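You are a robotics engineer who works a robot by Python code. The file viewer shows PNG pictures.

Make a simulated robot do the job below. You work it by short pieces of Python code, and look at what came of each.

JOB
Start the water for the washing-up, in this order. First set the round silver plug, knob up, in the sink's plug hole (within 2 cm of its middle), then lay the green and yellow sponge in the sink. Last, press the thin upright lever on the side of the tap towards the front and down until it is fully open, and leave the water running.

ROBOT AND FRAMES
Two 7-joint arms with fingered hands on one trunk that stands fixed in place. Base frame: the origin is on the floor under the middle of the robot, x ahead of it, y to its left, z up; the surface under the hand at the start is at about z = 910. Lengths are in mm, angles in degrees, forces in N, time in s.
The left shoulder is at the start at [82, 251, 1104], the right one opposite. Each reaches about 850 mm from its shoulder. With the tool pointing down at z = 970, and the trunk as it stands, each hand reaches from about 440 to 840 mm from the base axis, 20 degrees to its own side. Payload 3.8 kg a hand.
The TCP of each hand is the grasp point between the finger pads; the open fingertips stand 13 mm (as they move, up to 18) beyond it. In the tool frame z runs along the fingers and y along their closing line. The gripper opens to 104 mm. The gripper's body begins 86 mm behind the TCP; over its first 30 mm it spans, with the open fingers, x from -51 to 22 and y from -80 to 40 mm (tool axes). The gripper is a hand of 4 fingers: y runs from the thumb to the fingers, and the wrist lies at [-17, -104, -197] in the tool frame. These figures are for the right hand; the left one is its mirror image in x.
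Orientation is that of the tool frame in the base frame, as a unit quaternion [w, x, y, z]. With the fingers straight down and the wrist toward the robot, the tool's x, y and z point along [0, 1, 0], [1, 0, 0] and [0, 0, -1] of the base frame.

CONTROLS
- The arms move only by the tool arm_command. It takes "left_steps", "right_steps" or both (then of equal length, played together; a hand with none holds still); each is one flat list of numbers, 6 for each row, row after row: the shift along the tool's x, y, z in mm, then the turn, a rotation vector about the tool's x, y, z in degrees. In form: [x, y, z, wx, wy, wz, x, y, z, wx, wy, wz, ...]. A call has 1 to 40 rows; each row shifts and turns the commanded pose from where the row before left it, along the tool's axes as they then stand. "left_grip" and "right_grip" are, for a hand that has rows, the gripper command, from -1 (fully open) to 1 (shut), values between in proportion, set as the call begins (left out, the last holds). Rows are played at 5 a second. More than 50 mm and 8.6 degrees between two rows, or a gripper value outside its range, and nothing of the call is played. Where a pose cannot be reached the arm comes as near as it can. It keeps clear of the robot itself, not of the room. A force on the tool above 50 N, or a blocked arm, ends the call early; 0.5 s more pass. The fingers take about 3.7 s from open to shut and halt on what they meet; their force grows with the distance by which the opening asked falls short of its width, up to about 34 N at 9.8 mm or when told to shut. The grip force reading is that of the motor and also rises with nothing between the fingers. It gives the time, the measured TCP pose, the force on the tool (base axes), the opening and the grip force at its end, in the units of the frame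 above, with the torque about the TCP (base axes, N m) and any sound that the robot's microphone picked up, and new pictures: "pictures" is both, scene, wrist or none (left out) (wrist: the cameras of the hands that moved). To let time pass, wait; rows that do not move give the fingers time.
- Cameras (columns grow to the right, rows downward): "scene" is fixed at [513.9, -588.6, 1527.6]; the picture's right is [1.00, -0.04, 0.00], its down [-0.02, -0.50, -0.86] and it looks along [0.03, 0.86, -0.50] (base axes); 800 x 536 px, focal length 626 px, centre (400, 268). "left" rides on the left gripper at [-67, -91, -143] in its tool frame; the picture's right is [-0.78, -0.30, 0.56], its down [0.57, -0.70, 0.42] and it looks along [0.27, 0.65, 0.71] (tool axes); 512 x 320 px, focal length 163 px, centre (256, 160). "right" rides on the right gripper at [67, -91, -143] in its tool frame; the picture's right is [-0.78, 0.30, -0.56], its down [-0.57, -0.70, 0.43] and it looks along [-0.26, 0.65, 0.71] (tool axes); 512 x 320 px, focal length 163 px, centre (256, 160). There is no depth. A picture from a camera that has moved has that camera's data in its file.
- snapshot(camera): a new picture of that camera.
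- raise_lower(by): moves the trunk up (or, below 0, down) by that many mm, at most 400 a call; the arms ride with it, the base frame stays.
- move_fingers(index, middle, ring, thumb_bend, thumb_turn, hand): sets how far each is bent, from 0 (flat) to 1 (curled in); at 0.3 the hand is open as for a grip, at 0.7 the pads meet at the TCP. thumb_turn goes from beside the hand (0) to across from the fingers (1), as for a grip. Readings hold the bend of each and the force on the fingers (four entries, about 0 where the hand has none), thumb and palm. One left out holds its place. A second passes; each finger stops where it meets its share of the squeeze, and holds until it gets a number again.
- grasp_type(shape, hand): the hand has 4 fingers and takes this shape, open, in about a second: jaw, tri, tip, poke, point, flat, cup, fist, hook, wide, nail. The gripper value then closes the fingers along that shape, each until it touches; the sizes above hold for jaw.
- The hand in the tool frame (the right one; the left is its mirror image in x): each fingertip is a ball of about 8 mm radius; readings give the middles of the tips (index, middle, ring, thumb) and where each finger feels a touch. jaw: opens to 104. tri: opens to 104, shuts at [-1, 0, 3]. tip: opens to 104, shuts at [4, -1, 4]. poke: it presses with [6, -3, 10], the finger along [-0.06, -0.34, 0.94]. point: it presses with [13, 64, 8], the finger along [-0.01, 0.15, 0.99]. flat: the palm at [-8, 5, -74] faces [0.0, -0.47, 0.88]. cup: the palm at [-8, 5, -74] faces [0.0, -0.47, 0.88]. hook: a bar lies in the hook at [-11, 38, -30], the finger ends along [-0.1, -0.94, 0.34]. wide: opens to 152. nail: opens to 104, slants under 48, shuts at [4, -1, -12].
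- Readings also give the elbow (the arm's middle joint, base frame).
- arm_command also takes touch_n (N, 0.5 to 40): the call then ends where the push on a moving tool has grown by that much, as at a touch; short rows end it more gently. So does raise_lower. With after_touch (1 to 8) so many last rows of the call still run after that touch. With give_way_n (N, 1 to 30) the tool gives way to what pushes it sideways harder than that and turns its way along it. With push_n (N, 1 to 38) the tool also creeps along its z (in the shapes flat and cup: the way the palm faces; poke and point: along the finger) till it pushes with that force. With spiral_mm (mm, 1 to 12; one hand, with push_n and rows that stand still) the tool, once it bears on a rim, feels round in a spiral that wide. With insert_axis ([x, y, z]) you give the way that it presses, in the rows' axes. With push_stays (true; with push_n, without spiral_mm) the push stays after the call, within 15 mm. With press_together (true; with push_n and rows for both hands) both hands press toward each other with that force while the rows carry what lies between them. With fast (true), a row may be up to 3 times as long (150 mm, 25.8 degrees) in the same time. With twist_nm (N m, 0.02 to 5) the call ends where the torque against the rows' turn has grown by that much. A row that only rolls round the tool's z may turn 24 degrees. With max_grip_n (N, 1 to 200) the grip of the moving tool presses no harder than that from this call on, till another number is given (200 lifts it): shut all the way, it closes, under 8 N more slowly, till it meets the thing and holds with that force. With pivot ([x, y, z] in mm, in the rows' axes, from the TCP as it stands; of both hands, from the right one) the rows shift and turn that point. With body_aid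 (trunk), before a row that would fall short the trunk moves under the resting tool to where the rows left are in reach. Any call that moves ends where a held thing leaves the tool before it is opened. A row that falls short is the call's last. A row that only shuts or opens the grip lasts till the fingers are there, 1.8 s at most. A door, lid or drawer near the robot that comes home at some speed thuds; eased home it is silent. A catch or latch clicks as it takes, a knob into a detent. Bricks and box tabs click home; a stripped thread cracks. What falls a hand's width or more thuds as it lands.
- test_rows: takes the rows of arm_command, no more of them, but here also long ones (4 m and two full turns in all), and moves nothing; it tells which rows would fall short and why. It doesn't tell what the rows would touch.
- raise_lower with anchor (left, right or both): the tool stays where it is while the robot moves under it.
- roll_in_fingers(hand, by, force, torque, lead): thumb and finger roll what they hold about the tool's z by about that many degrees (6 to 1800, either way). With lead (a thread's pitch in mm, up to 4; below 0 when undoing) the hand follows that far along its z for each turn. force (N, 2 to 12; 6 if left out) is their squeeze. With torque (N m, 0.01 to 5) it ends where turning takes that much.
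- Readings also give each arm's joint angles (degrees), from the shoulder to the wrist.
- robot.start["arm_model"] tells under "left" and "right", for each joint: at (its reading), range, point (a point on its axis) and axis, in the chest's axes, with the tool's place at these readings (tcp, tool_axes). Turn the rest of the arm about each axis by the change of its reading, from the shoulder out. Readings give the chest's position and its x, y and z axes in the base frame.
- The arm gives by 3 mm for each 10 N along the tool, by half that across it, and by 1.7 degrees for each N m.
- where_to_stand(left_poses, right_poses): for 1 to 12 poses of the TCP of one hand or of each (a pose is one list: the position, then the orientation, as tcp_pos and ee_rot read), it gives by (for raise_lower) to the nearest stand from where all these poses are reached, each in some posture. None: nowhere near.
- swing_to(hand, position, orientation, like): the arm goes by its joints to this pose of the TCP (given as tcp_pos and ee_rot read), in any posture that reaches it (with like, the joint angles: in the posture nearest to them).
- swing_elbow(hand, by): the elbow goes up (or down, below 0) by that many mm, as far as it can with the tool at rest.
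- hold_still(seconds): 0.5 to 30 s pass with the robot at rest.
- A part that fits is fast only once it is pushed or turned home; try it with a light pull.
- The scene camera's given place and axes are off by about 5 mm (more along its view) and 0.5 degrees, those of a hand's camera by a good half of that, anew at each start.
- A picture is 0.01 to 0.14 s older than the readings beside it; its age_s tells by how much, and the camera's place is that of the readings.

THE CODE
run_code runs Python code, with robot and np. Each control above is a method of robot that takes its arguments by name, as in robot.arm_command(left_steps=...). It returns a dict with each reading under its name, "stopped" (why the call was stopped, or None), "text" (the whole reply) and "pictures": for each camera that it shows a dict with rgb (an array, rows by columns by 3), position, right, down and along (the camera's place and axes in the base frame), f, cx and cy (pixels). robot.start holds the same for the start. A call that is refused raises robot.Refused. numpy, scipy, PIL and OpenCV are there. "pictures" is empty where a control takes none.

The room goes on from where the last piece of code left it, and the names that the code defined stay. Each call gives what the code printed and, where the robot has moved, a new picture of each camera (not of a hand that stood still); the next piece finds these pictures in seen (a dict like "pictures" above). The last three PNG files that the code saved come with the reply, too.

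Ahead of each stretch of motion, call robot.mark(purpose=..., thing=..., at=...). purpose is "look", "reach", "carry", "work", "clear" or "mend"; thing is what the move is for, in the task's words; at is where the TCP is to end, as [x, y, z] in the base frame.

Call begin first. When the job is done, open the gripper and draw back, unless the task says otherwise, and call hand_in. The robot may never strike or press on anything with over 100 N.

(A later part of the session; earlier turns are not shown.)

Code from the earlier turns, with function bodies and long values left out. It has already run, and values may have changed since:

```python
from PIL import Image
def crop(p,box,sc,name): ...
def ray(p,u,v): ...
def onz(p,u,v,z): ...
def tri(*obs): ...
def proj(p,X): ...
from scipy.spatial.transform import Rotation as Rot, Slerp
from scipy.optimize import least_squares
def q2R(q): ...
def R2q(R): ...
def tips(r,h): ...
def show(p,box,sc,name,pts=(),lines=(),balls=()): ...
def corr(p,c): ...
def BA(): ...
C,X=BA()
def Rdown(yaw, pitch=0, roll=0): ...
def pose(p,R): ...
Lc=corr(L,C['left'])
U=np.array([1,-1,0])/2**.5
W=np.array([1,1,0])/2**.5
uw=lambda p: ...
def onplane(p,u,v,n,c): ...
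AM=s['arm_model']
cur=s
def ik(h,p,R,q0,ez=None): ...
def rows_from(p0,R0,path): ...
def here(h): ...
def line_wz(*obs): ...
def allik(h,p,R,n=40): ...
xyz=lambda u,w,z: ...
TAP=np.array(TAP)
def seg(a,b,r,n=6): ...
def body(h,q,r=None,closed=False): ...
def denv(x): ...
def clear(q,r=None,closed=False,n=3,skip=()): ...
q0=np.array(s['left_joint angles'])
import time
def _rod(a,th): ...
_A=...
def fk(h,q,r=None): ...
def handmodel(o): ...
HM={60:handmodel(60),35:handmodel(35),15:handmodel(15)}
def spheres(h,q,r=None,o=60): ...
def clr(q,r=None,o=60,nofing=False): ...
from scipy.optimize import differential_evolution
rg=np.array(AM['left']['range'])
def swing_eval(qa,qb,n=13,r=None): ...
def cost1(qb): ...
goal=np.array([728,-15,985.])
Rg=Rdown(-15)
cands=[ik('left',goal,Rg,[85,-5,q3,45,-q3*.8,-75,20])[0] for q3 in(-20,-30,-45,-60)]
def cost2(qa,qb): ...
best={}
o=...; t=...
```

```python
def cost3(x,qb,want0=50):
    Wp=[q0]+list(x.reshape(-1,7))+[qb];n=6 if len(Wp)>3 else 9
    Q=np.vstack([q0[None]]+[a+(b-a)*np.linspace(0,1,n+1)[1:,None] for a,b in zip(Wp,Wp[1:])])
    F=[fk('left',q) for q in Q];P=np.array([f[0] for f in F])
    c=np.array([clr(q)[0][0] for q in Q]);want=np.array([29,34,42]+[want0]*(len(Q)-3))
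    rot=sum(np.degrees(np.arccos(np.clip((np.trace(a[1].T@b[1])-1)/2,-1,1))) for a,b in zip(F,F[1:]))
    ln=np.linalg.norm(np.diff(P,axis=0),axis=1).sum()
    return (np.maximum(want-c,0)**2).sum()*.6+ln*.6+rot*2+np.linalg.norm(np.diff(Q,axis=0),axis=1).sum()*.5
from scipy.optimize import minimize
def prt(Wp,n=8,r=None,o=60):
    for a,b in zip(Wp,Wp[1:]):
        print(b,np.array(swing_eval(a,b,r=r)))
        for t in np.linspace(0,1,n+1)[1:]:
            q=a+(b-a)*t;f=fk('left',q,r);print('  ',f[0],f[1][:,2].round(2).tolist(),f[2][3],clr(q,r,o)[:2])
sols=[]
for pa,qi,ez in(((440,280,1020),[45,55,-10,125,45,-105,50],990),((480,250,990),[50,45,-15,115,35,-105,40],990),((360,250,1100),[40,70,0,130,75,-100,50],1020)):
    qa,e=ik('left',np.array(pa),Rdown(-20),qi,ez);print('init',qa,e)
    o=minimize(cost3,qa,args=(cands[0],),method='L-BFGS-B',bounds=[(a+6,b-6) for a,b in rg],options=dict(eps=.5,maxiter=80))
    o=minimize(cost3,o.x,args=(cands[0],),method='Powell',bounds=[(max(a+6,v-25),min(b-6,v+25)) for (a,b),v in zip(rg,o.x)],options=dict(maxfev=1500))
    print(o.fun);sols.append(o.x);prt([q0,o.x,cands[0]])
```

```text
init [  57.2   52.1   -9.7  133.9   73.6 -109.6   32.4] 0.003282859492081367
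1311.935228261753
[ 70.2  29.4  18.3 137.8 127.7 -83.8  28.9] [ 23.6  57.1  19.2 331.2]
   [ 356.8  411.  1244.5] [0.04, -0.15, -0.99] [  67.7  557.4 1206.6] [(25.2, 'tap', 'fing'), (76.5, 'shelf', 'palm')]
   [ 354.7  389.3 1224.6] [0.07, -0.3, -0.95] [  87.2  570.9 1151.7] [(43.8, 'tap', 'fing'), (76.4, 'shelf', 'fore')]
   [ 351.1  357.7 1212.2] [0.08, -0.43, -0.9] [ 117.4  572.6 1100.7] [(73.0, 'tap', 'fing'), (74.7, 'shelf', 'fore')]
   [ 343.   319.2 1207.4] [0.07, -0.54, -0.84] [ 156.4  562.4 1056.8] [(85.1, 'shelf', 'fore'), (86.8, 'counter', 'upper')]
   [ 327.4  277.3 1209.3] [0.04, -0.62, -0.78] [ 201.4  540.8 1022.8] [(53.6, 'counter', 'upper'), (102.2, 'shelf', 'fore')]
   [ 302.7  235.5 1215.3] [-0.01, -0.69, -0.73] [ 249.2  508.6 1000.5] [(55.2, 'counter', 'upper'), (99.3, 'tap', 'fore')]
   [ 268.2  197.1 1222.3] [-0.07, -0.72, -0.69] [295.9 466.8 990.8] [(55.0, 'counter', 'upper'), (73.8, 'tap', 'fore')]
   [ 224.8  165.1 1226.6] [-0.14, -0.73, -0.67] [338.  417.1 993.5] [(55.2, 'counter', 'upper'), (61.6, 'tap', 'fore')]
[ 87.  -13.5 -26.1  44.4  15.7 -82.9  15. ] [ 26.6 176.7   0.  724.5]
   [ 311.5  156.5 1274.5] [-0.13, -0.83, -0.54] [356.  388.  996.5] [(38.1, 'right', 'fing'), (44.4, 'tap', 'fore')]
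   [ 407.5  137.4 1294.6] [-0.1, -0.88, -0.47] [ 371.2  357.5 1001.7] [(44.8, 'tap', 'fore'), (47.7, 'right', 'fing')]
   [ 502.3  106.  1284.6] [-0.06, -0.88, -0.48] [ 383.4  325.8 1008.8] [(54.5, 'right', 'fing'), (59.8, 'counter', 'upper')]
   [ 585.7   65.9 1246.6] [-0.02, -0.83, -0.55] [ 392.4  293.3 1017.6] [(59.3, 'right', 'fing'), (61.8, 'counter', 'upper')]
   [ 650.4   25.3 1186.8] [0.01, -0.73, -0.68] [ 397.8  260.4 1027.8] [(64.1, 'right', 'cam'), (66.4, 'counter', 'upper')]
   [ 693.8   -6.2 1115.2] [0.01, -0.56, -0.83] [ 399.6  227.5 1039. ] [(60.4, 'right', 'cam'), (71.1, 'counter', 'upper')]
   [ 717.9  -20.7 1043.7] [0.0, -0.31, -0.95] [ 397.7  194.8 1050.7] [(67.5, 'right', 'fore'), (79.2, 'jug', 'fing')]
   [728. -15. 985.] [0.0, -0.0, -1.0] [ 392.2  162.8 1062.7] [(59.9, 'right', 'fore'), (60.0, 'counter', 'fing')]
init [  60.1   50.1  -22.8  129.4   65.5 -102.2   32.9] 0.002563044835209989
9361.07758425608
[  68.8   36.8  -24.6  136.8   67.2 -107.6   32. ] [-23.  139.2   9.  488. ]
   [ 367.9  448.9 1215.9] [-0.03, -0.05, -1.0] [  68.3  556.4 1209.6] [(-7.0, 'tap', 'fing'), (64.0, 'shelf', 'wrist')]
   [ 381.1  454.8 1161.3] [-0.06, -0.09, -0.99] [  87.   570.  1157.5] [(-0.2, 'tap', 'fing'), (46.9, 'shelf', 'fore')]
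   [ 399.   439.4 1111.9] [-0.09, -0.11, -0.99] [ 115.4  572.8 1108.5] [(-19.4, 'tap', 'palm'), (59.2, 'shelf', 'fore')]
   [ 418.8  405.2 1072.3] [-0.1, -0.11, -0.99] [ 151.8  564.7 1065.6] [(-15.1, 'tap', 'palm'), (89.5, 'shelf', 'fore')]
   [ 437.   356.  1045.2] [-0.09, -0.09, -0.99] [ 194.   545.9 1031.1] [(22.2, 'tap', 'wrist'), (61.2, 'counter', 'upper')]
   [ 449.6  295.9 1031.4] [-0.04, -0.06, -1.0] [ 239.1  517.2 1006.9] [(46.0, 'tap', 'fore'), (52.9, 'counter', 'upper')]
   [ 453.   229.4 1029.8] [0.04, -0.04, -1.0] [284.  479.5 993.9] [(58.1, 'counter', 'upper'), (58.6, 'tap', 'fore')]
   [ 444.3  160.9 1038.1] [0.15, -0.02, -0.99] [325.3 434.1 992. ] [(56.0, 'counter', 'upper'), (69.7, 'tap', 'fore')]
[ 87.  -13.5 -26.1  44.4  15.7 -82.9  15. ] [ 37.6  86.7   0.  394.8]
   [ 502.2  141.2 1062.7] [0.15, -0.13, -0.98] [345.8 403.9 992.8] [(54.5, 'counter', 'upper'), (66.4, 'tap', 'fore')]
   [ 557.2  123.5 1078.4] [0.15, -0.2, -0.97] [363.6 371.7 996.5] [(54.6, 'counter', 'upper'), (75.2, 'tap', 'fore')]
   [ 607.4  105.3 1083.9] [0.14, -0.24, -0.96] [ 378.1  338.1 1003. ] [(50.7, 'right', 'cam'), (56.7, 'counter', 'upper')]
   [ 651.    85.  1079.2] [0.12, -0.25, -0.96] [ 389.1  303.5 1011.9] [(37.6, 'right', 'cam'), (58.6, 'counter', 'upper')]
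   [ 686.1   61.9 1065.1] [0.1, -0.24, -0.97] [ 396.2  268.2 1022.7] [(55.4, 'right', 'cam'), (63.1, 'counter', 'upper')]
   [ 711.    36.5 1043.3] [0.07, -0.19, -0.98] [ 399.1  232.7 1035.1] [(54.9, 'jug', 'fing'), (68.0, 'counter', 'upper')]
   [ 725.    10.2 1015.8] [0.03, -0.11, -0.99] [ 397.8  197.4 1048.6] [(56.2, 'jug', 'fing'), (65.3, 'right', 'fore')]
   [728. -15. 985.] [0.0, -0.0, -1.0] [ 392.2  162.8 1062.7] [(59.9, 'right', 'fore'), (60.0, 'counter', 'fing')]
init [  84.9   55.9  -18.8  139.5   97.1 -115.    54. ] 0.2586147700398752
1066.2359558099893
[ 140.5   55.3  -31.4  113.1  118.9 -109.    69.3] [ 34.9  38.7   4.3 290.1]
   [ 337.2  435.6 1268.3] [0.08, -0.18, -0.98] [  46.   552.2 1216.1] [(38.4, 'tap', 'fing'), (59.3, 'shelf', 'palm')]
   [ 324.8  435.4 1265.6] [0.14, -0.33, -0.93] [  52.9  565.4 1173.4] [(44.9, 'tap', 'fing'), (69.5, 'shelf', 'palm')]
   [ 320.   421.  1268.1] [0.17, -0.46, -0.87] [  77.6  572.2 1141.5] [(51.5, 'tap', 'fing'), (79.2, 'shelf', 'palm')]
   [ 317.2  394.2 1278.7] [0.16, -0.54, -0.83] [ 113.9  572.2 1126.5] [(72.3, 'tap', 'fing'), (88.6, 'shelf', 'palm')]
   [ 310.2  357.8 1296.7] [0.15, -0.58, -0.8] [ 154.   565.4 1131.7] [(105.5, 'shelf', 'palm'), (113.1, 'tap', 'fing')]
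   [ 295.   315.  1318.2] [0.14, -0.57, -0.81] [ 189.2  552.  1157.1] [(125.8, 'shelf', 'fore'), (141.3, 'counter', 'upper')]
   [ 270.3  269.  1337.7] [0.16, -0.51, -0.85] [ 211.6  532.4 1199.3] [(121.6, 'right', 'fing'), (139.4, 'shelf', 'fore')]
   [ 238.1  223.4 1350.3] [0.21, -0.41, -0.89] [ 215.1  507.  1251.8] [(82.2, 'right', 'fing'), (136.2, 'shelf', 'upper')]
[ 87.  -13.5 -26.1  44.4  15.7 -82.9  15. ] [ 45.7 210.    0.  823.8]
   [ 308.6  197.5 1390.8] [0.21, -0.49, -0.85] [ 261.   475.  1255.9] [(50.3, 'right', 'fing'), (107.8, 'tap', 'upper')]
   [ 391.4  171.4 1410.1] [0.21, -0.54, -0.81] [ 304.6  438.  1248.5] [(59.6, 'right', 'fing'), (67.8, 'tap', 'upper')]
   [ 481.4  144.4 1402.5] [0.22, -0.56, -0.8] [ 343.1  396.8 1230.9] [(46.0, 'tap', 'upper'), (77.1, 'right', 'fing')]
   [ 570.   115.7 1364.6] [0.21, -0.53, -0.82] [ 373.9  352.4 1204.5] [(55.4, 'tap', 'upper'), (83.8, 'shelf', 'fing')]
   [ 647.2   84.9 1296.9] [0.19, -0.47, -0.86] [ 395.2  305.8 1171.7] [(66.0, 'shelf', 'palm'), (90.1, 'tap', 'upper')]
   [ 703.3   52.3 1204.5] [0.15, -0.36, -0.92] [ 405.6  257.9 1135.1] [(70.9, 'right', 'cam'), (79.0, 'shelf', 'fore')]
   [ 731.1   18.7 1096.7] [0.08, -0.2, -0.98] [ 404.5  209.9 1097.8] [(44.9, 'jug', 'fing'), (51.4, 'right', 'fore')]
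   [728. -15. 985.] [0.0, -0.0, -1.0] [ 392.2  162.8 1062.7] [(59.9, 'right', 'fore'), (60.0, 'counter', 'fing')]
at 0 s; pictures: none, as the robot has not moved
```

```python
qa1,e=ik('left',np.array((335,300,1190.)),Rdown(-15),q0);print(qa1,e)
x0=np.concatenate([qa1,sols[1]])
for qb in(cands[0],ik('left',np.array([735,-18,972.]),Rdown(-15),cands[0])[0]):
    bd=[(a+7,b-7) for a,b in rg]*2
    o=minimize(cost3,x0,args=(qb,60),method='L-BFGS-B',bounds=bd,options=dict(eps=.5,maxiter=150))
    o=minimize(cost3,o.x,args=(qb,60),method='Powell',bounds=[(max(a,v-12),min(b,v+12)) for (a,b),v in zip(bd,o.x)],options=dict(maxfev=5000))
    print(o.fun);WP=list(o.x.reshape(-1,7));prt([q0]+WP+[qb],6)
    for q in WP: R=fk('left',q)[1];print('yaw',np.degrees(np.arctan2(R[1,1],R[0,1])),fk('left',q)[2][5])
```

```text
[ 26.8 112.6  36.3 126.  122.7 -83.2  34.2] 0.0036207114956160824
806.6630361436813
[ 48.1 103.4  17.1 125.7 121.4 -73.7  29.5] [ 31.6   7.7   0.  128.6]
   [ 361.9  406.9 1260.1] [0.04, -0.03, -1.0] [  55.2  538.8 1249.2] [(33.7, 'tap', 'fing'), (66.9, 'shelf', 'palm')]
   [ 362.5  391.  1250.4] [0.09, -0.06, -0.99] [  52.   544.5 1236.6] [(44.0, 'tap', 'fing'), (81.6, 'shelf', 'palm')]
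   [ 362.1  372.6 1241. ] [0.12, -0.1, -0.99] [  50.2  549.7 1223.9] [(59.4, 'tap', 'fing'), (97.9, 'shelf', 'palm')]
   [ 360.3  352.2 1232. ] [0.15, -0.14, -0.98] [  50.   554.3 1211.4] [(79.6, 'tap', 'fing'), (115.7, 'shelf', 'palm')]
   [ 356.9  329.9 1223.4] [0.18, -0.19, -0.97] [  51.1  558.5 1199.1] [(102.5, 'tap', 'fing'), (135.1, 'shelf', 'palm')]
   [ 351.4  306.  1215.1] [0.2, -0.23, -0.95] [  53.7  562.2 1187.2] [(128.6, 'tap', 'palm'), (152.0, 'counter', 'upper')]
[  70.3   33.2   -8.2  133.9   70.2 -108.    40.5] [ 53.9  61.4   3.9 238.5]
   [ 370.2  317.2 1186.7] [0.19, -0.26, -0.95] [  93.9  572.7 1135.8] [(97.5, 'tap', 'palm'), (133.5, 'shelf', 'fore')]
   [ 391.9  313.2 1160.2] [0.18, -0.28, -0.94] [ 140.9  568.9 1089.5] [(83.6, 'tap', 'palm'), (119.5, 'counter', 'upper')]
   [ 414.   294.8 1139. ] [0.18, -0.3, -0.94] [ 191.8  551.  1051. ] [(81.0, 'counter', 'upper'), (84.9, 'tap', 'palm')]
   [ 433.7  263.8 1125.5] [0.18, -0.31, -0.93] [ 243.5  519.8 1022.2] [(66.8, 'counter', 'upper'), (76.2, 'tap', 'fore')]
   [ 447.7  222.7 1120.7] [0.2, -0.32, -0.93] [ 292.4  476.6 1004.1] [(59.4, 'tap', 'fore'), (66.1, 'counter', 'upper')]
   [ 453.4  174.6 1124.6] [0.22, -0.32, -0.92] [335.2 423.4 997. ] [(57.8, 'tap', 'fore'), (58.8, 'counter', 'upper')]
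[ 87.  -13.5 -26.1  44.4  15.7 -82.9  15. ] [ 53.   90.5   0.  419.1]
   [ 526.   153.8 1144.9] [0.19, -0.42, -0.89] [359.3 383.6 999.5] [(57.0, 'tap', 'fore'), (57.6, 'counter', 'upper')]
   [ 595.3  127.1 1142.7] [0.15, -0.46, -0.87] [ 378.3  341.2 1006.4] [(59.3, 'counter', 'upper'), (81.7, 'tap', 'fore')]
   [ 654.3   92.8 1120. ] [0.11, -0.43, -0.89] [ 391.6  297.1 1016.9] [(57.4, 'right', 'cam'), (61.9, 'counter', 'upper')]
   [ 697.3   53.6 1081.6] [0.07, -0.35, -0.93] [ 398.6  252.  1030.4] [(60.8, 'jug', 'fing'), (64.8, 'right', 'cam')]
   [ 721.5   15.5 1034.2] [0.03, -0.2, -0.98] [ 398.8  207.  1046. ] [(53.8, 'jug', 'fing'), (69.0, 'right', 'fore')]
   [728. -15. 985.] [0.0, -0.0, -1.0] [ 392.2  162.8 1062.7] [(59.9, 'right', 'fore'), (60.0, 'counter', 'fing')]
yaw -18.168198043883745 [ 222.9  399.  1372. ]
yaw -24.990747000280056 [ 329.6  294.2 1266.7]
951.620486984276
[ 44.5 103.7  22.2 132.5 116.3 -76.6  41. ] [ 31.3   7.3   0.  151.2]
   [ 361.3  404.1 1257.3] [0.04, -0.02, -1.0] [  56.3  538.6 1249.9] [(33.4, 'tap', 'fing'), (70.7, 'shelf', 'palm')]
   [ 361.   385.5 1244.4] [0.08, -0.04, -1.0] [  53.9  544.  1238. ] [(44.0, 'tap', 'fing'), (89.6, 'shelf', 'palm')]
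   [ 359.2  365.1 1231.2] [0.11, -0.07, -0.99] [  52.6  549.  1226.2] [(59.7, 'tap', 'fing'), (110.4, 'shelf', 'palm')]
   [ 355.7  342.9 1217.9] [0.14, -0.1, -0.99] [  52.6  553.5 1214.4] [(79.5, 'tap', 'fing'), (133.0, 'shelf', 'palm')]
   [ 350.3  319.3 1204.1] [0.16, -0.13, -0.98] [  53.7  557.6 1202.7] [(103.2, 'tap', 'fing'), (156.7, 'counter', 'upper')]
   [ 342.6  294.6 1190. ] [0.18, -0.17, -0.97] [  56.   561.3 1191.4] [(128.9, 'tap', 'fing'), (153.1, 'counter', 'upper')]
[  71.5   29.    -2.6  132.3   75.1 -108.    40.1] [ 51.7  52.6   9.1 213.3]
   [ 359.8  306.9 1177. ] [0.2, -0.24, -0.95] [  95.   572.7 1134.6] [(107.1, 'tap', 'palm'), (136.0, 'counter', 'upper')]
   [ 380.4  304.9 1162.9] [0.21, -0.3, -0.93] [ 142.9  568.2 1084.2] [(92.9, 'tap', 'palm'), (114.2, 'counter', 'upper')]
   [ 402.2  288.3 1151.3] [0.21, -0.35, -0.91] [ 196.3  547.9 1043.5] [(73.6, 'counter', 'upper'), (94.0, 'tap', 'palm')]
   [ 421.7  257.8 1145. ] [0.21, -0.39, -0.9] [ 251.   512.7 1014.9] [(65.8, 'counter', 'upper'), (83.5, 'tap', 'fore')]
   [ 435.4  215.7 1145.7] [0.2, -0.42, -0.88] [302.6 464.5 999.6] [(57.2, 'tap', 'fore'), (62.3, 'counter', 'upper')]
   [ 439.8  165.  1153.6] [0.2, -0.44, -0.88] [346.8 405.7 997.5] [(57.1, 'tap', 'fore'), (57.8, 'counter', 'upper')]
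[ 87.4 -14.3 -26.2  40.3  15.6 -79.5  14.6] [ 47.   98.6   0.  455.8]
   [ 516.5  142.7 1173.6] [0.15, -0.53, -0.83] [ 367.6  367.1 1002. ] [(58.0, 'counter', 'upper'), (60.4, 'tap', 'fore')]
   [ 591.4  113.1 1166.9] [0.12, -0.56, -0.82] [ 383.7  326.5 1010.1] [(61.1, 'counter', 'upper'), (89.3, 'tap', 'fore')]
   [ 655.2   76.2 1136.1] [0.08, -0.52, -0.85] [ 394.4  284.7 1021.2] [(58.5, 'right', 'cam'), (63.8, 'counter', 'upper')]
   [ 701.2   36.9 1087.3] [0.05, -0.41, -0.91] [ 399.4  242.2 1034.7] [(60.4, 'jug', 'fing'), (68.8, 'right', 'cam')]
   [ 727.1    3.1 1029.4] [0.02, -0.24, -0.97] [ 398.4  200.  1049.7] [(55.7, 'jug', 'fing'), (73.1, 'right', 'fore')]
   [735. -18. 972.] [0.0, -0.0, -1.0] [ 391.3  158.6 1065.6] [(47.0, 'counter', 'fing'), (67.5, 'right', 'fore')]
yaw -12.235646137748855 [ 211.4  365.8 1355.9]
yaw -28.5570663130032 [ 326.5  309.7 1280.1]
at 0 s; pictures: none, as the robot has not moved
```

```python
from scipy.interpolate import CubicSpline,PchipInterpolator
def mkpath(p0,R0,wps,step=32,dang=6):
    Ps=np.array([p0]+[w[0] for w in wps],float);Rs=Rot.from_matrix(np.array([R0]+[w[1] for w in wps]))
    d=np.maximum(np.linalg.norm(np.diff(Ps,axis=0),axis=1)/step,np.degrees((Rs[:-1].inv()*Rs[1:]).magnitude())/dang)+1e-3
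    T=np.concatenate([[0],np.cumsum(d)]);cs=PchipInterpolator(T,Ps) if len(Ps)>2 else CubicSpline(T,Ps);sl=Slerp(T,Rs)
    n=int(np.ceil(T[-1]))+2;v=np.ones(n);v[0]=v[-1]=.35
    if n>4: v[1]=v[-2]=.75
    ts=np.minimum(np.cumsum(v)/v.sum()*T[-1],T[-1])
    return [(cs(t),sl(t).as_matrix()) for t in ts]
def rep(r):
    global cur
    cur={**cur,**r};p,R=here('left')
    print('t',r.get('time_s'),'stopped',r['stopped'],'| tcp',p,'z',R[:,2].round(3).tolist(),'yaw',round(np.degrees(np.arctan2(R[1,1],R[0,1])),1))
    print('  F',r['left_ft_force'],'w',r['left_width'],'grip',r['left_grip_force'],r['left_finger forces'],'tips',r['left_fingertips'])
    print('  q',r['left_joint angles'],'elbow',r['left_elbow'],'chest',cur['chest position'],clr(r['left_joint angles'])[:3])
    for l in r['text'].split('\n'):
        if not l.startswith(('left_tcp','left_ee','left_ft','left_tor','left_wid','left_grip','left_shape','left_bend','left_finger','left_joint','left_elbow','right_','time_s','chest','trunk travel')): print('  >',l)
    return r
def go(wps,step=32,dang=6,**kw):
    p0,R0=here('left');return rep(robot.arm_command(left_steps=rows_from(p0,R0,mkpath(p0,R0,wps,step,dang)),**kw))
def test(wps,step=32,dang=6):
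    p0,R0=here('left');print(robot.test_rows(left_steps=rows_from(p0,R0,mkpath(p0,R0,wps,step,dang)))['text'])
gv=lambda w: float(1-2*w/104)
pA,RA,_=fk('left',[46,103.5,20,128,119,-75,34]);pA=np.array([358,302,1198.])
test([(pA,RA)])
robot.mark(purpose='reach',thing='round silver plug',at=[740,-22,928])
rep(robot.grasp_type(shape='tri',hand='left'))
go([(pA,RA)],left_grip=gv(60));
```

```text
every row is in reach
left fingertips at the last pose, as now bent (base frame): [[409.0, 274.0, 1213.0], [417.0, 295.0, 1209.0], [423.0, 318.0, 1209.0], [301.0, 317.0, 1184.0]]
t 0.9 stopped None | tcp [ 362.4  422.2 1267.5] z [-0.001, -0.001, -1.0] yaw -0.0
  F [0.2, 0.1, 0.2] w 104.0 grip 0.0 [0.0, 0.0, 0.1, 0.0, 0.0, 0.1] tips [[-12.2, 59.4, 2.6], [10.9, 60.5, 4.3], [30.6, -7.8, -49.0], [-0.1, -60.3, 1.1]]
  q [27.0, 116.2, 33.5, 100.5, 116.5, -96.2, 23.9] elbow [60.6, 532.0, 1263.9] chest [67.0, 1.6, 1106.7] [(29.9, 'tap', 'fing'), (53.6, 'shelf', 'palm'), (175.1, 'counter', 'upper')]
t 3.4 stopped None | tcp [ 358.5  303.6 1196.7] z [0.196, -0.2, -0.96] yaw -15.7
  F [0.2, -0.1, -0.1] w 60.8 grip 0.0 [0.0, 0.0, 0.0, 0.0, 0.1, 0.1] tips [[-9.8, 38.4, 3.9], [10.0, 37.5, 3.8], [30.4, -7.1, -53.8], [0.7, -37.7, 3.1]]
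  q [32.9, 98.4, 34.3, 129.1, 114.5, -78.8, 36.9] elbow [76.7, 570.4, 1173.7] chest [66.9, 1.5, 1106.8] [(125.9, 'tap', 'palm'), (147.5, 'counter', 'upper'), (165.2, 'shelf', 'fore')]
  > left joints allow a turn about the tool's z of: [180.0, -150.0]
at 3 s; pictures: scene, left
```

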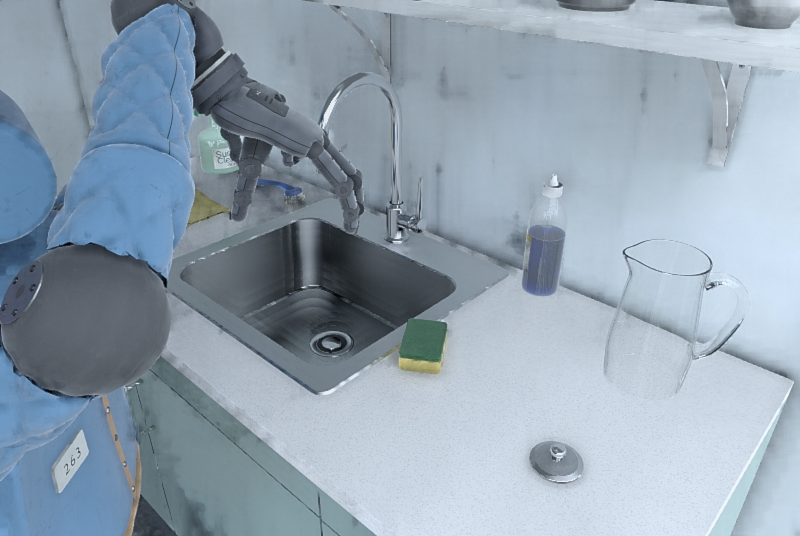

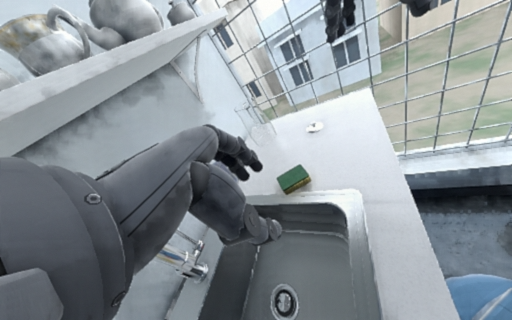

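```python
L1=seen['left'];L1c=corr(L1,C['left'])
show(L1c,(140,210,320,320),7,'a.png',lines=[TAP],pts=[X['lever'],X['drain']])
show(Lc,(220,150,300,230),10,'b.png',lines=[TAP],pts=[X['lever']])
show(corr(seen['scene'],C['scene']),(290,60,450,260),5,'c.png',lines=[TAP],pts=[X['lever']])
```

```text
at 3 s; pictures: a.png, b.png, c.png
```

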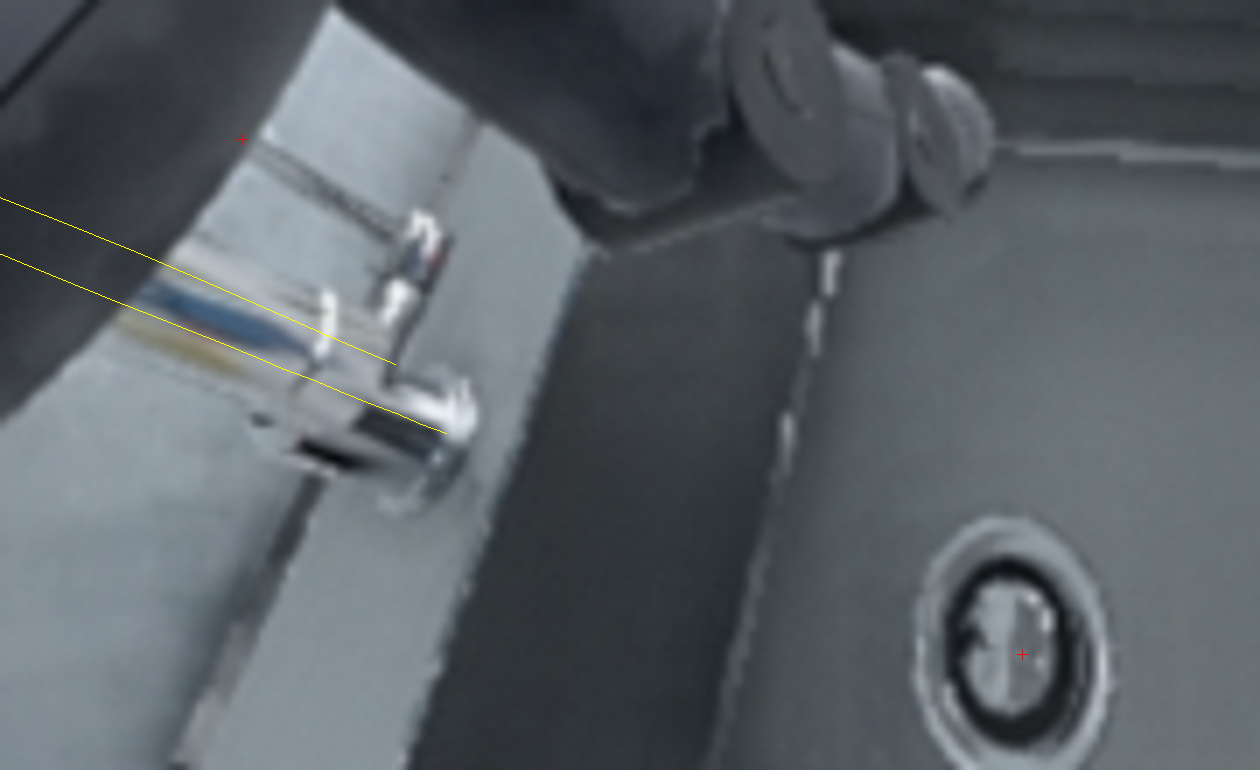

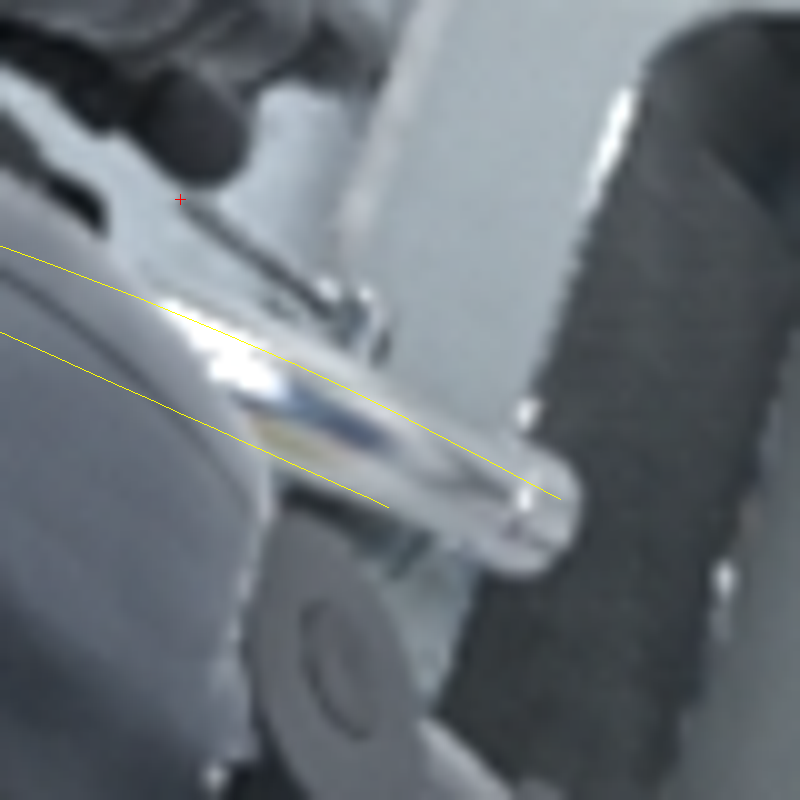

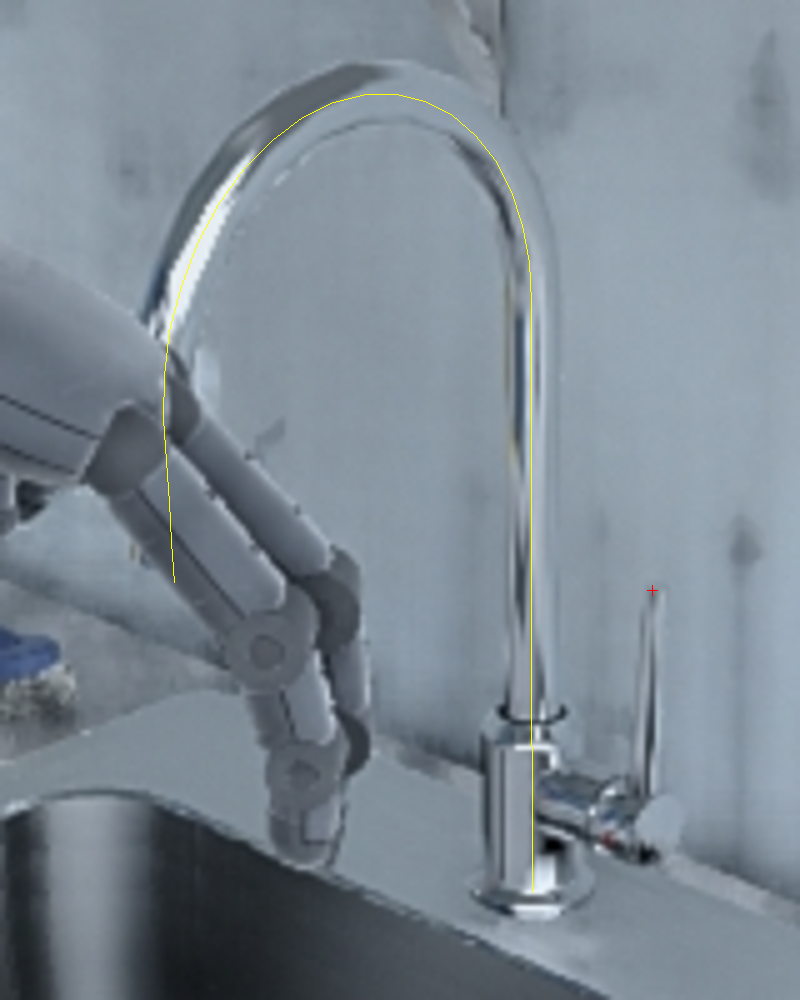

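```python
print(uw(tri((Lc,272.5,201.5),(L1c,188,263))[0]))
TAP=np.array([xyz(-29,817,z) for z in np.arange(910,1165,15)]+[xyz(-30,724+94*np.cos(a),1165+94*np.sin(a)) for a in np.linspace(0,np.pi,20)]+[xyz(-31,630,z) for z in(1150,1135,1120)])
q0=np.array(cur['left_joint angles'])
def cost4(x,qb,want=60):
    Wp=[q0]+list(x.reshape(-1,7))+[qb];n=8
    Q=np.vstack([q0[None]]+[a+(b-a)*np.linspace(0,1,n+1)[1:,None] for a,b in zip(Wp,Wp[1:])])
    F=[fk('left',q) for q in Q];P=np.array([f[0] for f in F])
    c=np.array([clr(q,o=35)[0][0] for q in Q])
    rot=sum(np.degrees(np.arccos(np.clip((np.trace(a[1].T@b[1])-1)/2,-1,1))) for a,b in zip(F,F[1:]))
    ln=np.linalg.norm(np.diff(P,axis=0),axis=1).sum()
    return (np.maximum(want-c,0)**2).sum()*.6+ln*.6+rot*2+np.linalg.norm(np.diff(Q,axis=0),axis=1).sum()*.5
qB=ik('left',np.array([730,-16,978.]),Rdown(-15),cands[0])[0]
bd=[(a+8,b-8) for a,b in rg]
o=minimize(cost4,WP[1],args=(qB,),method='L-BFGS-B',bounds=bd,options=dict(eps=.5,maxiter=150))
o=minimize(cost4,o.x,args=(qB,),method='Nelder-Mead',bounds=bd,options=dict(maxfev=2500))
qA=o.x;prt([q0,qA,qB],8,o=35)
```

```text
[ -33.4  624.2 1124.3]
[  72.7   33.6   -9.8  133.8   64.  -107.    45.1] [ 53.5  73.   14.6 250.9]
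   [ 370.2  319.9 1183.9] [0.22, -0.24, -0.95] [  98.5  572.8 1130.9] [(97.1, 'tap', 'palm'), (135.0, 'counter', 'upper')]
   [ 386.9  328.  1167.1] [0.23, -0.27, -0.93] [ 123.6  571.5 1092.6] [(75.1, 'tap', 'palm'), (122.6, 'counter', 'upper')]
   [ 405.2  325.1 1151.6] [0.24, -0.3, -0.92] [ 154.7  563.1 1059.6] [(66.4, 'tap', 'palm'), (89.6, 'counter', 'upper')]
   [ 424.   311.9 1139.6] [0.25, -0.33, -0.91] [ 190.2  547.7 1033.1] [(63.1, 'counter', 'upper'), (69.3, 'tap', 'palm')]
   [ 441.7  289.1 1132.6] [0.25, -0.34, -0.9] [ 228.3  525.6 1014.4] [(53.4, 'counter', 'upper'), (81.7, 'tap', 'wrist')]
   [ 456.5  258.1 1131.3] [0.26, -0.35, -0.9] [ 267.1  497.3 1004. ] [(64.9, 'counter', 'upper'), (69.9, 'tap', 'fore')]
   [ 466.7  220.7 1135.9] [0.28, -0.35, -0.89] [ 304.5  463.5 1002. ] [(58.2, 'tap', 'fore'), (64.3, 'counter', 'upper')]
   [ 470.5  178.6 1145.9] [0.3, -0.35, -0.89] [ 338.4  425.  1008.1] [(59.3, 'tap', 'fore'), (67.7, 'counter', 'upper')]
[ 86.7 -13.7 -26.2  43.5  15.5 -81.7  15. ] [ 45.7  94.1   0.  426.2]
   [ 523.4  164.6 1160.1] [0.27, -0.41, -0.87] [ 356.5  395.2 1008.5] [(57.4, 'tap', 'fore'), (65.7, 'counter', 'upper')]
   [ 575.6  147.2 1161.4] [0.24, -0.45, -0.86] [ 371.8  363.8 1011.2] [(65.0, 'counter', 'upper'), (71.1, 'tap', 'fore')]
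   [ 623.9  125.  1150.3] [0.2, -0.45, -0.87] [ 384.   331.1 1016. ] [(66.1, 'counter', 'upper'), (74.0, 'right', 'cam')]
   [ 665.4   98.2 1128.1] [0.16, -0.43, -0.89] [ 392.9  297.5 1022.6] [(57.3, 'right', 'cam'), (67.0, 'counter', 'upper')]
   [ 697.6   68.1 1097. ] [0.12, -0.37, -0.92] [ 398.2  263.4 1030.7] [(62.6, 'right', 'cam'), (69.7, 'counter', 'upper')]
   [ 719.1   37.1 1059.7] [0.07, -0.28, -0.96] [ 399.8  229.2 1040.1] [(56.3, 'jug', 'fing'), (72.5, 'counter', 'upper')]
   [ 729.6    8.1 1019. ] [0.03, -0.15, -0.99] [ 397.6  195.2 1050.4] [(60.4, 'jug', 'fing'), (67.6, 'right', 'fore')]
   [730. -16. 978.] [-0.0, -0.0, -1.0] [ 391.5  161.8 1061.3] [(53.0, 'counter', 'fing'), (63.9, 'right', 'fore')]
at 3 s; pictures: none, as the robot has not moved
```

```python
def swing(q):
    p,R,_=fk('left',q);return rep(robot.swing_to(hand='left',position=[float(a) for a in p],orientation=R2q(R),like=[float(a) for a in q]))
r=swing(qA)
L2=robot.snapshot(camera='left')['pictures']['left'];S2=robot.snapshot(camera='scene')['pictures']['scene']
Image.fromarray(L2['rgb']).save('a.png');Image.fromarray(S2['rgb']).save('b.png')
qn=np.array(cur['left_joint angles'])
if r['stopped'] is None and np.abs(qn-qA).max()<6: r=swing(qB)
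else: print('differs',qn-qA)
```

```text
t 6.7 stopped None | tcp [ 470.6  179.2 1145. ] z [0.301, -0.347, -0.888] yaw -16.8
  F [0.8, 0.4, -0.3] w 60.8 grip 0.2 [0.1, 0.0, 0.1, 0.0, 0.0, 0.0] tips [[-9.8, 38.4, 3.9], [10.0, 37.5, 3.8], [30.4, -7.1, -53.8], [0.7, -37.7, 3.1]]
  q [100.1, 64.9, -50.1, 134.1, 77.3, -71.7, 58.1] elbow [237.3, 531.9, 1125.9] chest [65.8, 2.4, 1107.1] [(88.6, 'tap', 'fore'), (112.2, 'right', 'fing'), (135.3, 'counter', 'upper')]
differs [ 27.4  31.3 -40.3   0.3  13.3  35.3  13. ]
at 7 s; pictures: scene, left, a.png, b.png
```

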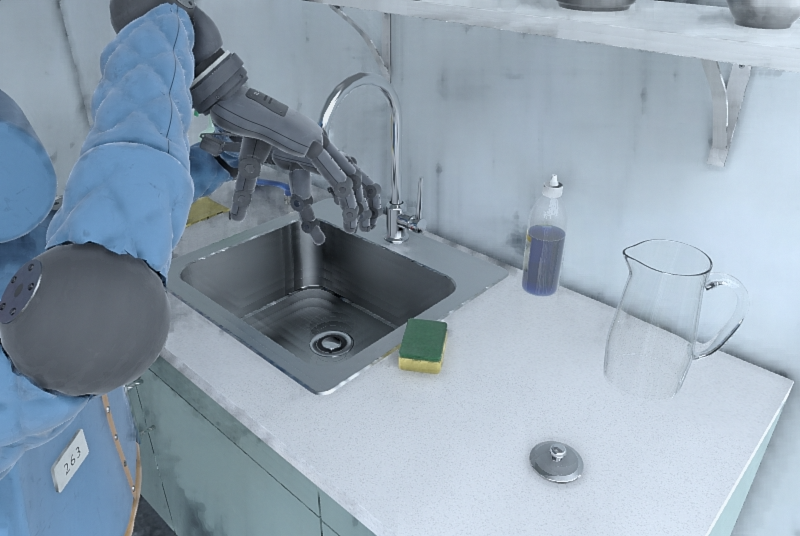

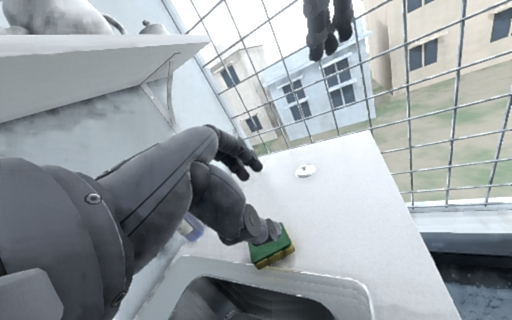

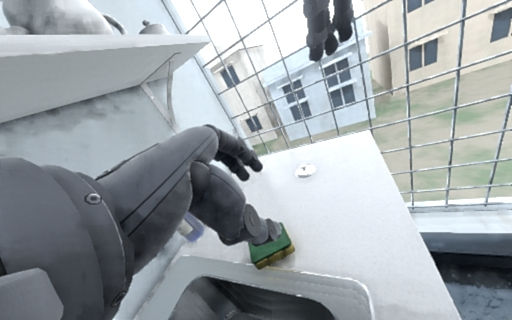

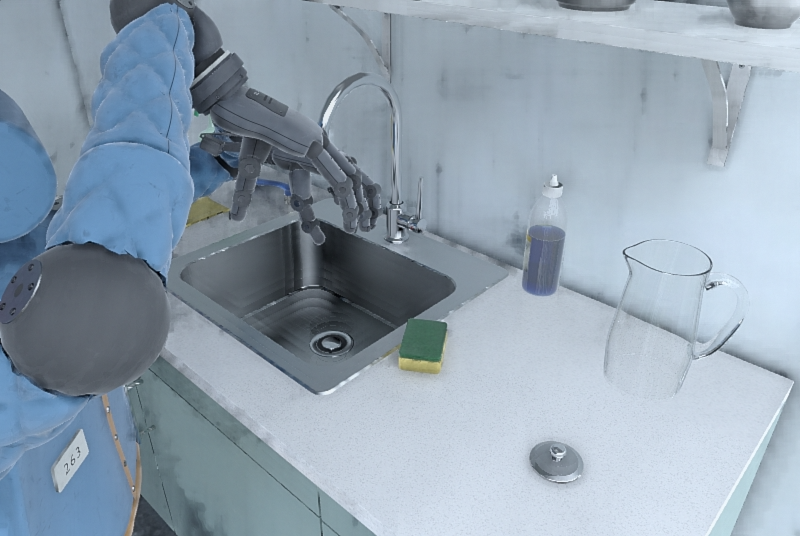

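```python
Y,ry,_=spheres('right',cur['right_joint angles']);Xl,rl,_=spheres('left',cur['left_joint angles'])
show(corr(S2,C['scene']),(0,0,500,450),2,'a.png',balls=list(zip(Y[:18],ry[:18])))
p,R=here('left');q=qn
def ikz(p,R,q,ez):
    rg=np.array(AM['left']['range'])
    def f(x):
        a,B,pts=fk('left',x);return np.concatenate([a-p,Rot.from_matrix(B@R.T).as_rotvec()*300,(x-q)*.01,[(pts[3][2]-ez)*.2]])
    o=least_squares(f,np.clip(q,rg[:,0]+.1,rg[:,1]-.1),bounds=(rg[:,0],rg[:,1]));return o.x,np.linalg.norm(o.fun[:6])
for ez in(1100,1070,1050,1030,1010):
    q,e=ikz(p,R,q,ez);print(ez,q,round(e,1),fk('left',q)[2][3],clr(q)[:2])
wps=[((590,120,1060),Rdown(-15,8,-8)),((730,-16,978),Rdown(-15))]
for qs in(qn,ikz(p,R,qn,1060)[0],ikz(p,R,qn,1020)[0]):
    q=qs;print()
    for pp,RR in mkpath(p,R,wps):
        q,e=ik('left',pp,RR,q);print(pp,q,round(e,1),fk('left',q)[2][3],clr(q,o=35)[:2])
test(wps)
```

```text
1100 [ 90.4  60.7 -39.3 133.6  75.3 -77.3  56. ] 0.0 [ 257.6  523.5 1100. ] [(77.0, 'tap', 'fore'), (114.3, 'right', 'fing')]
1070 [ 82.2  54.  -28.1 133.6  72.8 -85.5  53.7] 0.0 [ 281.4  504.2 1070. ] [(63.9, 'tap', 'fore'), (110.5, 'counter', 'upper')]
1050 [ 78.2  48.7 -21.9 133.6  70.7 -91.5  51.7] 0.0 [ 298.1  486.3 1050. ] [(57.1, 'tap', 'fore'), (97.4, 'counter', 'upper')]
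1030 [ 75.1  42.4 -16.2 133.6  68.  -98.1  49.2] 0.0 [ 315.7  462.8 1030. ] [(53.7, 'tap', 'fore'), (84.0, 'counter', 'upper')]
1010 [  72.7   34.7  -10.6  133.6   64.4 -105.9   45.7] 0.0 [ 334.6  430.5 1010. ] [(58.1, 'tap', 'fore'), (69.5, 'counter', 'upper')]

[ 479.   176.3 1138.6] [ 99.3  63.3 -51.6 132.3  75.9 -71.8  57.3] 0.0 [ 247.7  529.1 1122.6] [(79.2, 'tap', 'fore'), (117.9, 'right', 'fing')]
[ 496.9  169.6 1125.3] [ 98.9  59.9 -54.1 129.3  73.7 -73.2  56.8] 0.0 [ 264.8  518.3 1120.3] [(64.0, 'tap', 'fore'), (116.3, 'right', 'cam')]
[ 520.3  159.4 1108. ] [ 98.7  55.2 -57.3 124.8  71.1 -74.9  55.9] 0.0 [ 286.7  502.  1117.9] [(46.1, 'tap', 'fore'), (101.7, 'right', 'cam')]
[ 543.3  147.9 1091.6] [ 98.7  50.4 -60.3 119.6  69.1 -76.3  54.8] 0.0 [ 307.4  483.7 1116.2] [(33.3, 'tap', 'fore'), (93.3, 'right', 'cam')]
[ 565.7  135.2 1076.1] [ 98.9  45.6 -63.  113.8  67.7 -77.5  53.6] 0.0 [ 326.8  463.2 1115.5] [(21.3, 'tap', 'fore'), (72.1, 'right', 'cam')]
[ 587.5  121.6 1061.6] [ 99.2  40.5 -65.5 107.4  66.7 -78.5  52.1] 0.0 [ 344.6  440.6 1115.7] [(12.5, 'tap', 'upper'), (50.0, 'right', 'cam')]
[ 608.8  106.8 1048. ] [ 99.1  36.1 -67.5 101.6  65.  -78.   50.5] 0.0 [ 358.8  419.3 1114.2] [(9.9, 'tap', 'upper'), (41.3, 'right', 'cam')]
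[ 629.8   90.4 1034.9] [ 99.1  31.4 -69.4  95.3  63.5 -77.1  48.8] 0.0 [ 371.7  396.  1113.1] [(17.5, 'tap', 'upper'), (45.2, 'right', 'cam')]
[ 650.4   72.4 1022.3] [ 99.2  26.4 -71.1  88.3  62.3 -76.2  46.8] 0.0 [ 383.4  369.7 1112.6] [(34.9, 'tap', 'upper'), (54.0, 'right', 'fore')]
[ 670.5   52.9 1010.3] [ 99.4  20.9 -72.6  80.3  61.5 -75.   44.4] 0.0 [ 393.4  340.1 1112.9] [(52.3, 'right', 'fore'), (60.1, 'tap', 'upper')]
[690.2  32.  999.1] [ 99.7  14.8 -73.9  71.   61.  -73.6  41.5] 0.0 [ 401.1  306.2 1114.1] [(59.3, 'right', 'fore'), (72.6, 'counter', 'fing')]
[709.4   9.8 988.6] [100.2   7.7 -74.8  59.7  61.1 -71.8  37.5] 0.0 [ 405.3  266.4 1116.5] [(62.4, 'right', 'fore'), (62.8, 'counter', 'fing')]
[723.5  -7.6 981.3] [100.8   1.3 -75.1  48.9  61.5 -70.   33.4] 0.0 [ 404.8  230.3 1119.5] [(56.0, 'counter', 'fing'), (60.4, 'right', 'fore')]
[730. -16. 978.] [101.2  -2.3 -75.1  42.5  61.8 -68.8  30.7] 0.0 [ 402.7  210.1 1121.7] [(53.0, 'counter', 'fing'), (57.0, 'right', 'fore')]

[ 479.   176.3 1138.6] [ 80.2  50.4 -26.6 132.3  70.5 -88.7  52.2] 0.0 [ 294.6  491.3 1058.5] [(55.6, 'tap', 'fore'), (103.1, 'counter', 'upper')]
[ 496.9  169.6 1125.3] [ 80.7  47.9 -30.2 129.3  67.8 -89.4  51.1] 0.0 [ 305.4  480.7 1055.7] [(47.2, 'tap', 'fore'), (101.5, 'counter', 'upper')]
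[ 520.3  159.4 1108. ] [ 81.5  44.4 -34.7 124.8  64.6 -90.2  49.6] 0.0 [ 319.8  465.1 1053.1] [(37.0, 'tap', 'fore'), (99.9, 'counter', 'upper')]
[ 543.3  147.9 1091.6] [ 82.5  40.7 -38.7 119.6  61.8 -90.8  48.2] 0.0 [ 334.   447.8 1051.9] [(31.8, 'tap', 'fore'), (93.3, 'right', 'cam')]
[ 565.7  135.2 1076.1] [ 83.7  36.8 -42.4 113.8  59.4 -91.3  46.7] 0.0 [ 347.8  428.8 1052.3] [(33.3, 'tap', 'fore'), (72.1, 'right', 'cam')]
[ 587.5  121.6 1061.6] [ 85.1  32.7 -45.8 107.4  57.4 -91.5  45.2] 0.0 [ 360.9  408.  1054.4] [(37.4, 'tap', 'upper'), (50.0, 'right', 'cam')]
[ 608.8  106.8 1048. ] [ 85.8  29.1 -48.5 101.6  55.1 -90.2  43.4] 0.0 [ 370.9  388.9 1054.8] [(41.3, 'right', 'cam'), (43.9, 'tap', 'upper')]
[ 629.8   90.4 1034.9] [ 86.7  25.2 -51.1  95.3  52.9 -88.6  41.6] 0.0 [ 380.3  367.8 1056.1] [(45.2, 'right', 'cam'), (55.0, 'tap', 'upper')]
[ 650.4   72.4 1022.3] [ 87.8  20.9 -53.4  88.3  51.1 -86.8  39.7] 0.0 [ 388.9  344.2 1059. ] [(54.0, 'right', 'fore'), (70.8, 'tap', 'upper')]
[ 670.5   52.9 1010.3] [ 89.   16.1 -55.4  80.3  49.5 -84.7  37.6] 0.0 [ 396.4  317.5 1063.7] [(52.3, 'right', 'fore'), (83.2, 'counter', 'fing')]
[690.2  32.  999.1] [ 90.6  10.7 -57.2  71.   48.3 -82.2  35.2] 0.0 [ 402.1  286.9 1070.6] [(59.3, 'right', 'fore'), (72.6, 'counter', 'fing')]
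[709.4   9.8 988.6] [ 92.5   4.4 -58.7  59.7  47.5 -79.1  32.1] 0.0 [ 404.9  251.1 1080.7] [(62.8, 'counter', 'fing'), (64.7, 'right', 'fore')]
[723.5  -7.6 981.3] [ 94.5  -1.3 -59.4  48.9  47.2 -75.9  28.9] 0.0 [ 403.9  218.6 1091.7] [(56.0, 'counter', 'fing'), (64.8, 'right', 'fore')]
[730. -16. 978.] [ 95.7  -4.6 -59.5  42.5  47.3 -74.   26.9] 0.0 [ 401.7  200.5 1098.7] [(53.0, 'counter', 'fing'), (61.1, 'right', 'fore')]

[ 479.   176.3 1138.6] [  73.8   38.3  -15.2  132.3   65.  -101.5   47. ] 0.0 [ 326.8  445.1 1018.6] [(53.6, 'tap', 'fore'), (76.2, 'counter', 'upper')]
[ 496.9  169.6 1125.3] [  73.9   36.9  -18.8  129.3   62.2 -101.1   45.6] 0.0 [ 331.8  437.5 1016.3] [(52.3, 'tap', 'fore'), (74.7, 'counter', 'upper')]
[ 520.3  159.4 1108. ] [  74.5   34.7  -23.5  124.8   58.8 -100.6   44. ] 0.0 [ 339.8  425.6 1014.8] [(53.9, 'tap', 'fore'), (73.3, 'counter', 'upper')]
[ 543.3  147.9 1091.6] [  75.6   32.2  -27.8  119.6   55.7 -100.1   42.5] 0.0 [ 348.7  411.7 1015.1] [(56.6, 'tap', 'fore'), (72.6, 'counter', 'upper')]
[ 565.7  135.2 1076.1] [ 76.9  29.3 -31.8 113.8  53.  -99.6  41.1] 0.0 [ 358.3  395.8 1017.2] [(62.6, 'tap', 'fore'), (72.1, 'right', 'cam')]
[ 587.5  121.6 1061.6] [ 78.6  26.1 -35.5 107.4  50.7 -99.1  39.7] 0.0 [ 368.1  378.  1021.2] [(50.0, 'right', 'cam'), (72.1, 'tap', 'fore')]
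[ 608.8  106.8 1048. ] [ 79.6  23.2 -38.5 101.6  48.2 -97.1  38. ] 0.0 [ 375.4  361.4 1023.2] [(41.3, 'right', 'cam'), (74.9, 'counter', 'upper')]
[ 629.8   90.4 1034.9] [ 80.8  19.9 -41.3  95.3  45.9 -94.8  36.3] 0.0 [ 382.6  342.9 1026.3] [(45.2, 'right', 'cam'), (75.8, 'counter', 'upper')]
[ 650.4   72.4 1022.3] [ 82.2  16.2 -43.8  88.3  43.8 -92.4  34.6] 0.0 [ 389.4  321.8 1031.3] [(54.0, 'right', 'fore'), (78.2, 'counter', 'upper')]
[ 670.5   52.9 1010.3] [ 83.9  12.  -46.1  80.3  42.  -89.7  32.8] 0.0 [ 395.6  297.8 1038.5] [(52.3, 'right', 'fore'), (81.5, 'counter', 'upper')]
[690.2  32.  999.1] [ 86.    7.2 -48.   71.   40.5 -86.5  30.8] 0.0 [ 400.3  270.3 1048.5] [(59.3, 'right', 'fore'), (72.6, 'counter', 'fing')]
[709.4   9.8 988.6] [ 88.6   1.6 -49.6  59.7  39.4 -82.6  28.3] 0.0 [ 402.8  237.9 1062.6] [(62.8, 'counter', 'fing'), (65.4, 'right', 'fore')]
[723.5  -7.6 981.3] [ 91.3  -3.6 -50.4  48.9  39.  -78.8  25.7] 0.0 [ 401.8  208.6 1077.6] [(56.0, 'counter', 'fing'), (66.4, 'right', 'fore')]
[730. -16. 978.] [ 92.9  -6.5 -50.6  42.6  39.  -76.6  24.1] 0.0 [ 399.9  192.2 1086.9] [(53.0, 'counter', 'fing'), (62.7, 'right', 'fore')]
every row is in reach
left fingertips at the last pose, as now bent (base frame): [[764.0, -37.0, 976.0], [770.0, -16.0, 976.0], [731.0, 14.0, 1034.0], [694.0, -7.0, 976.0]]
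at 7 s; pictures: scene, a.png
```

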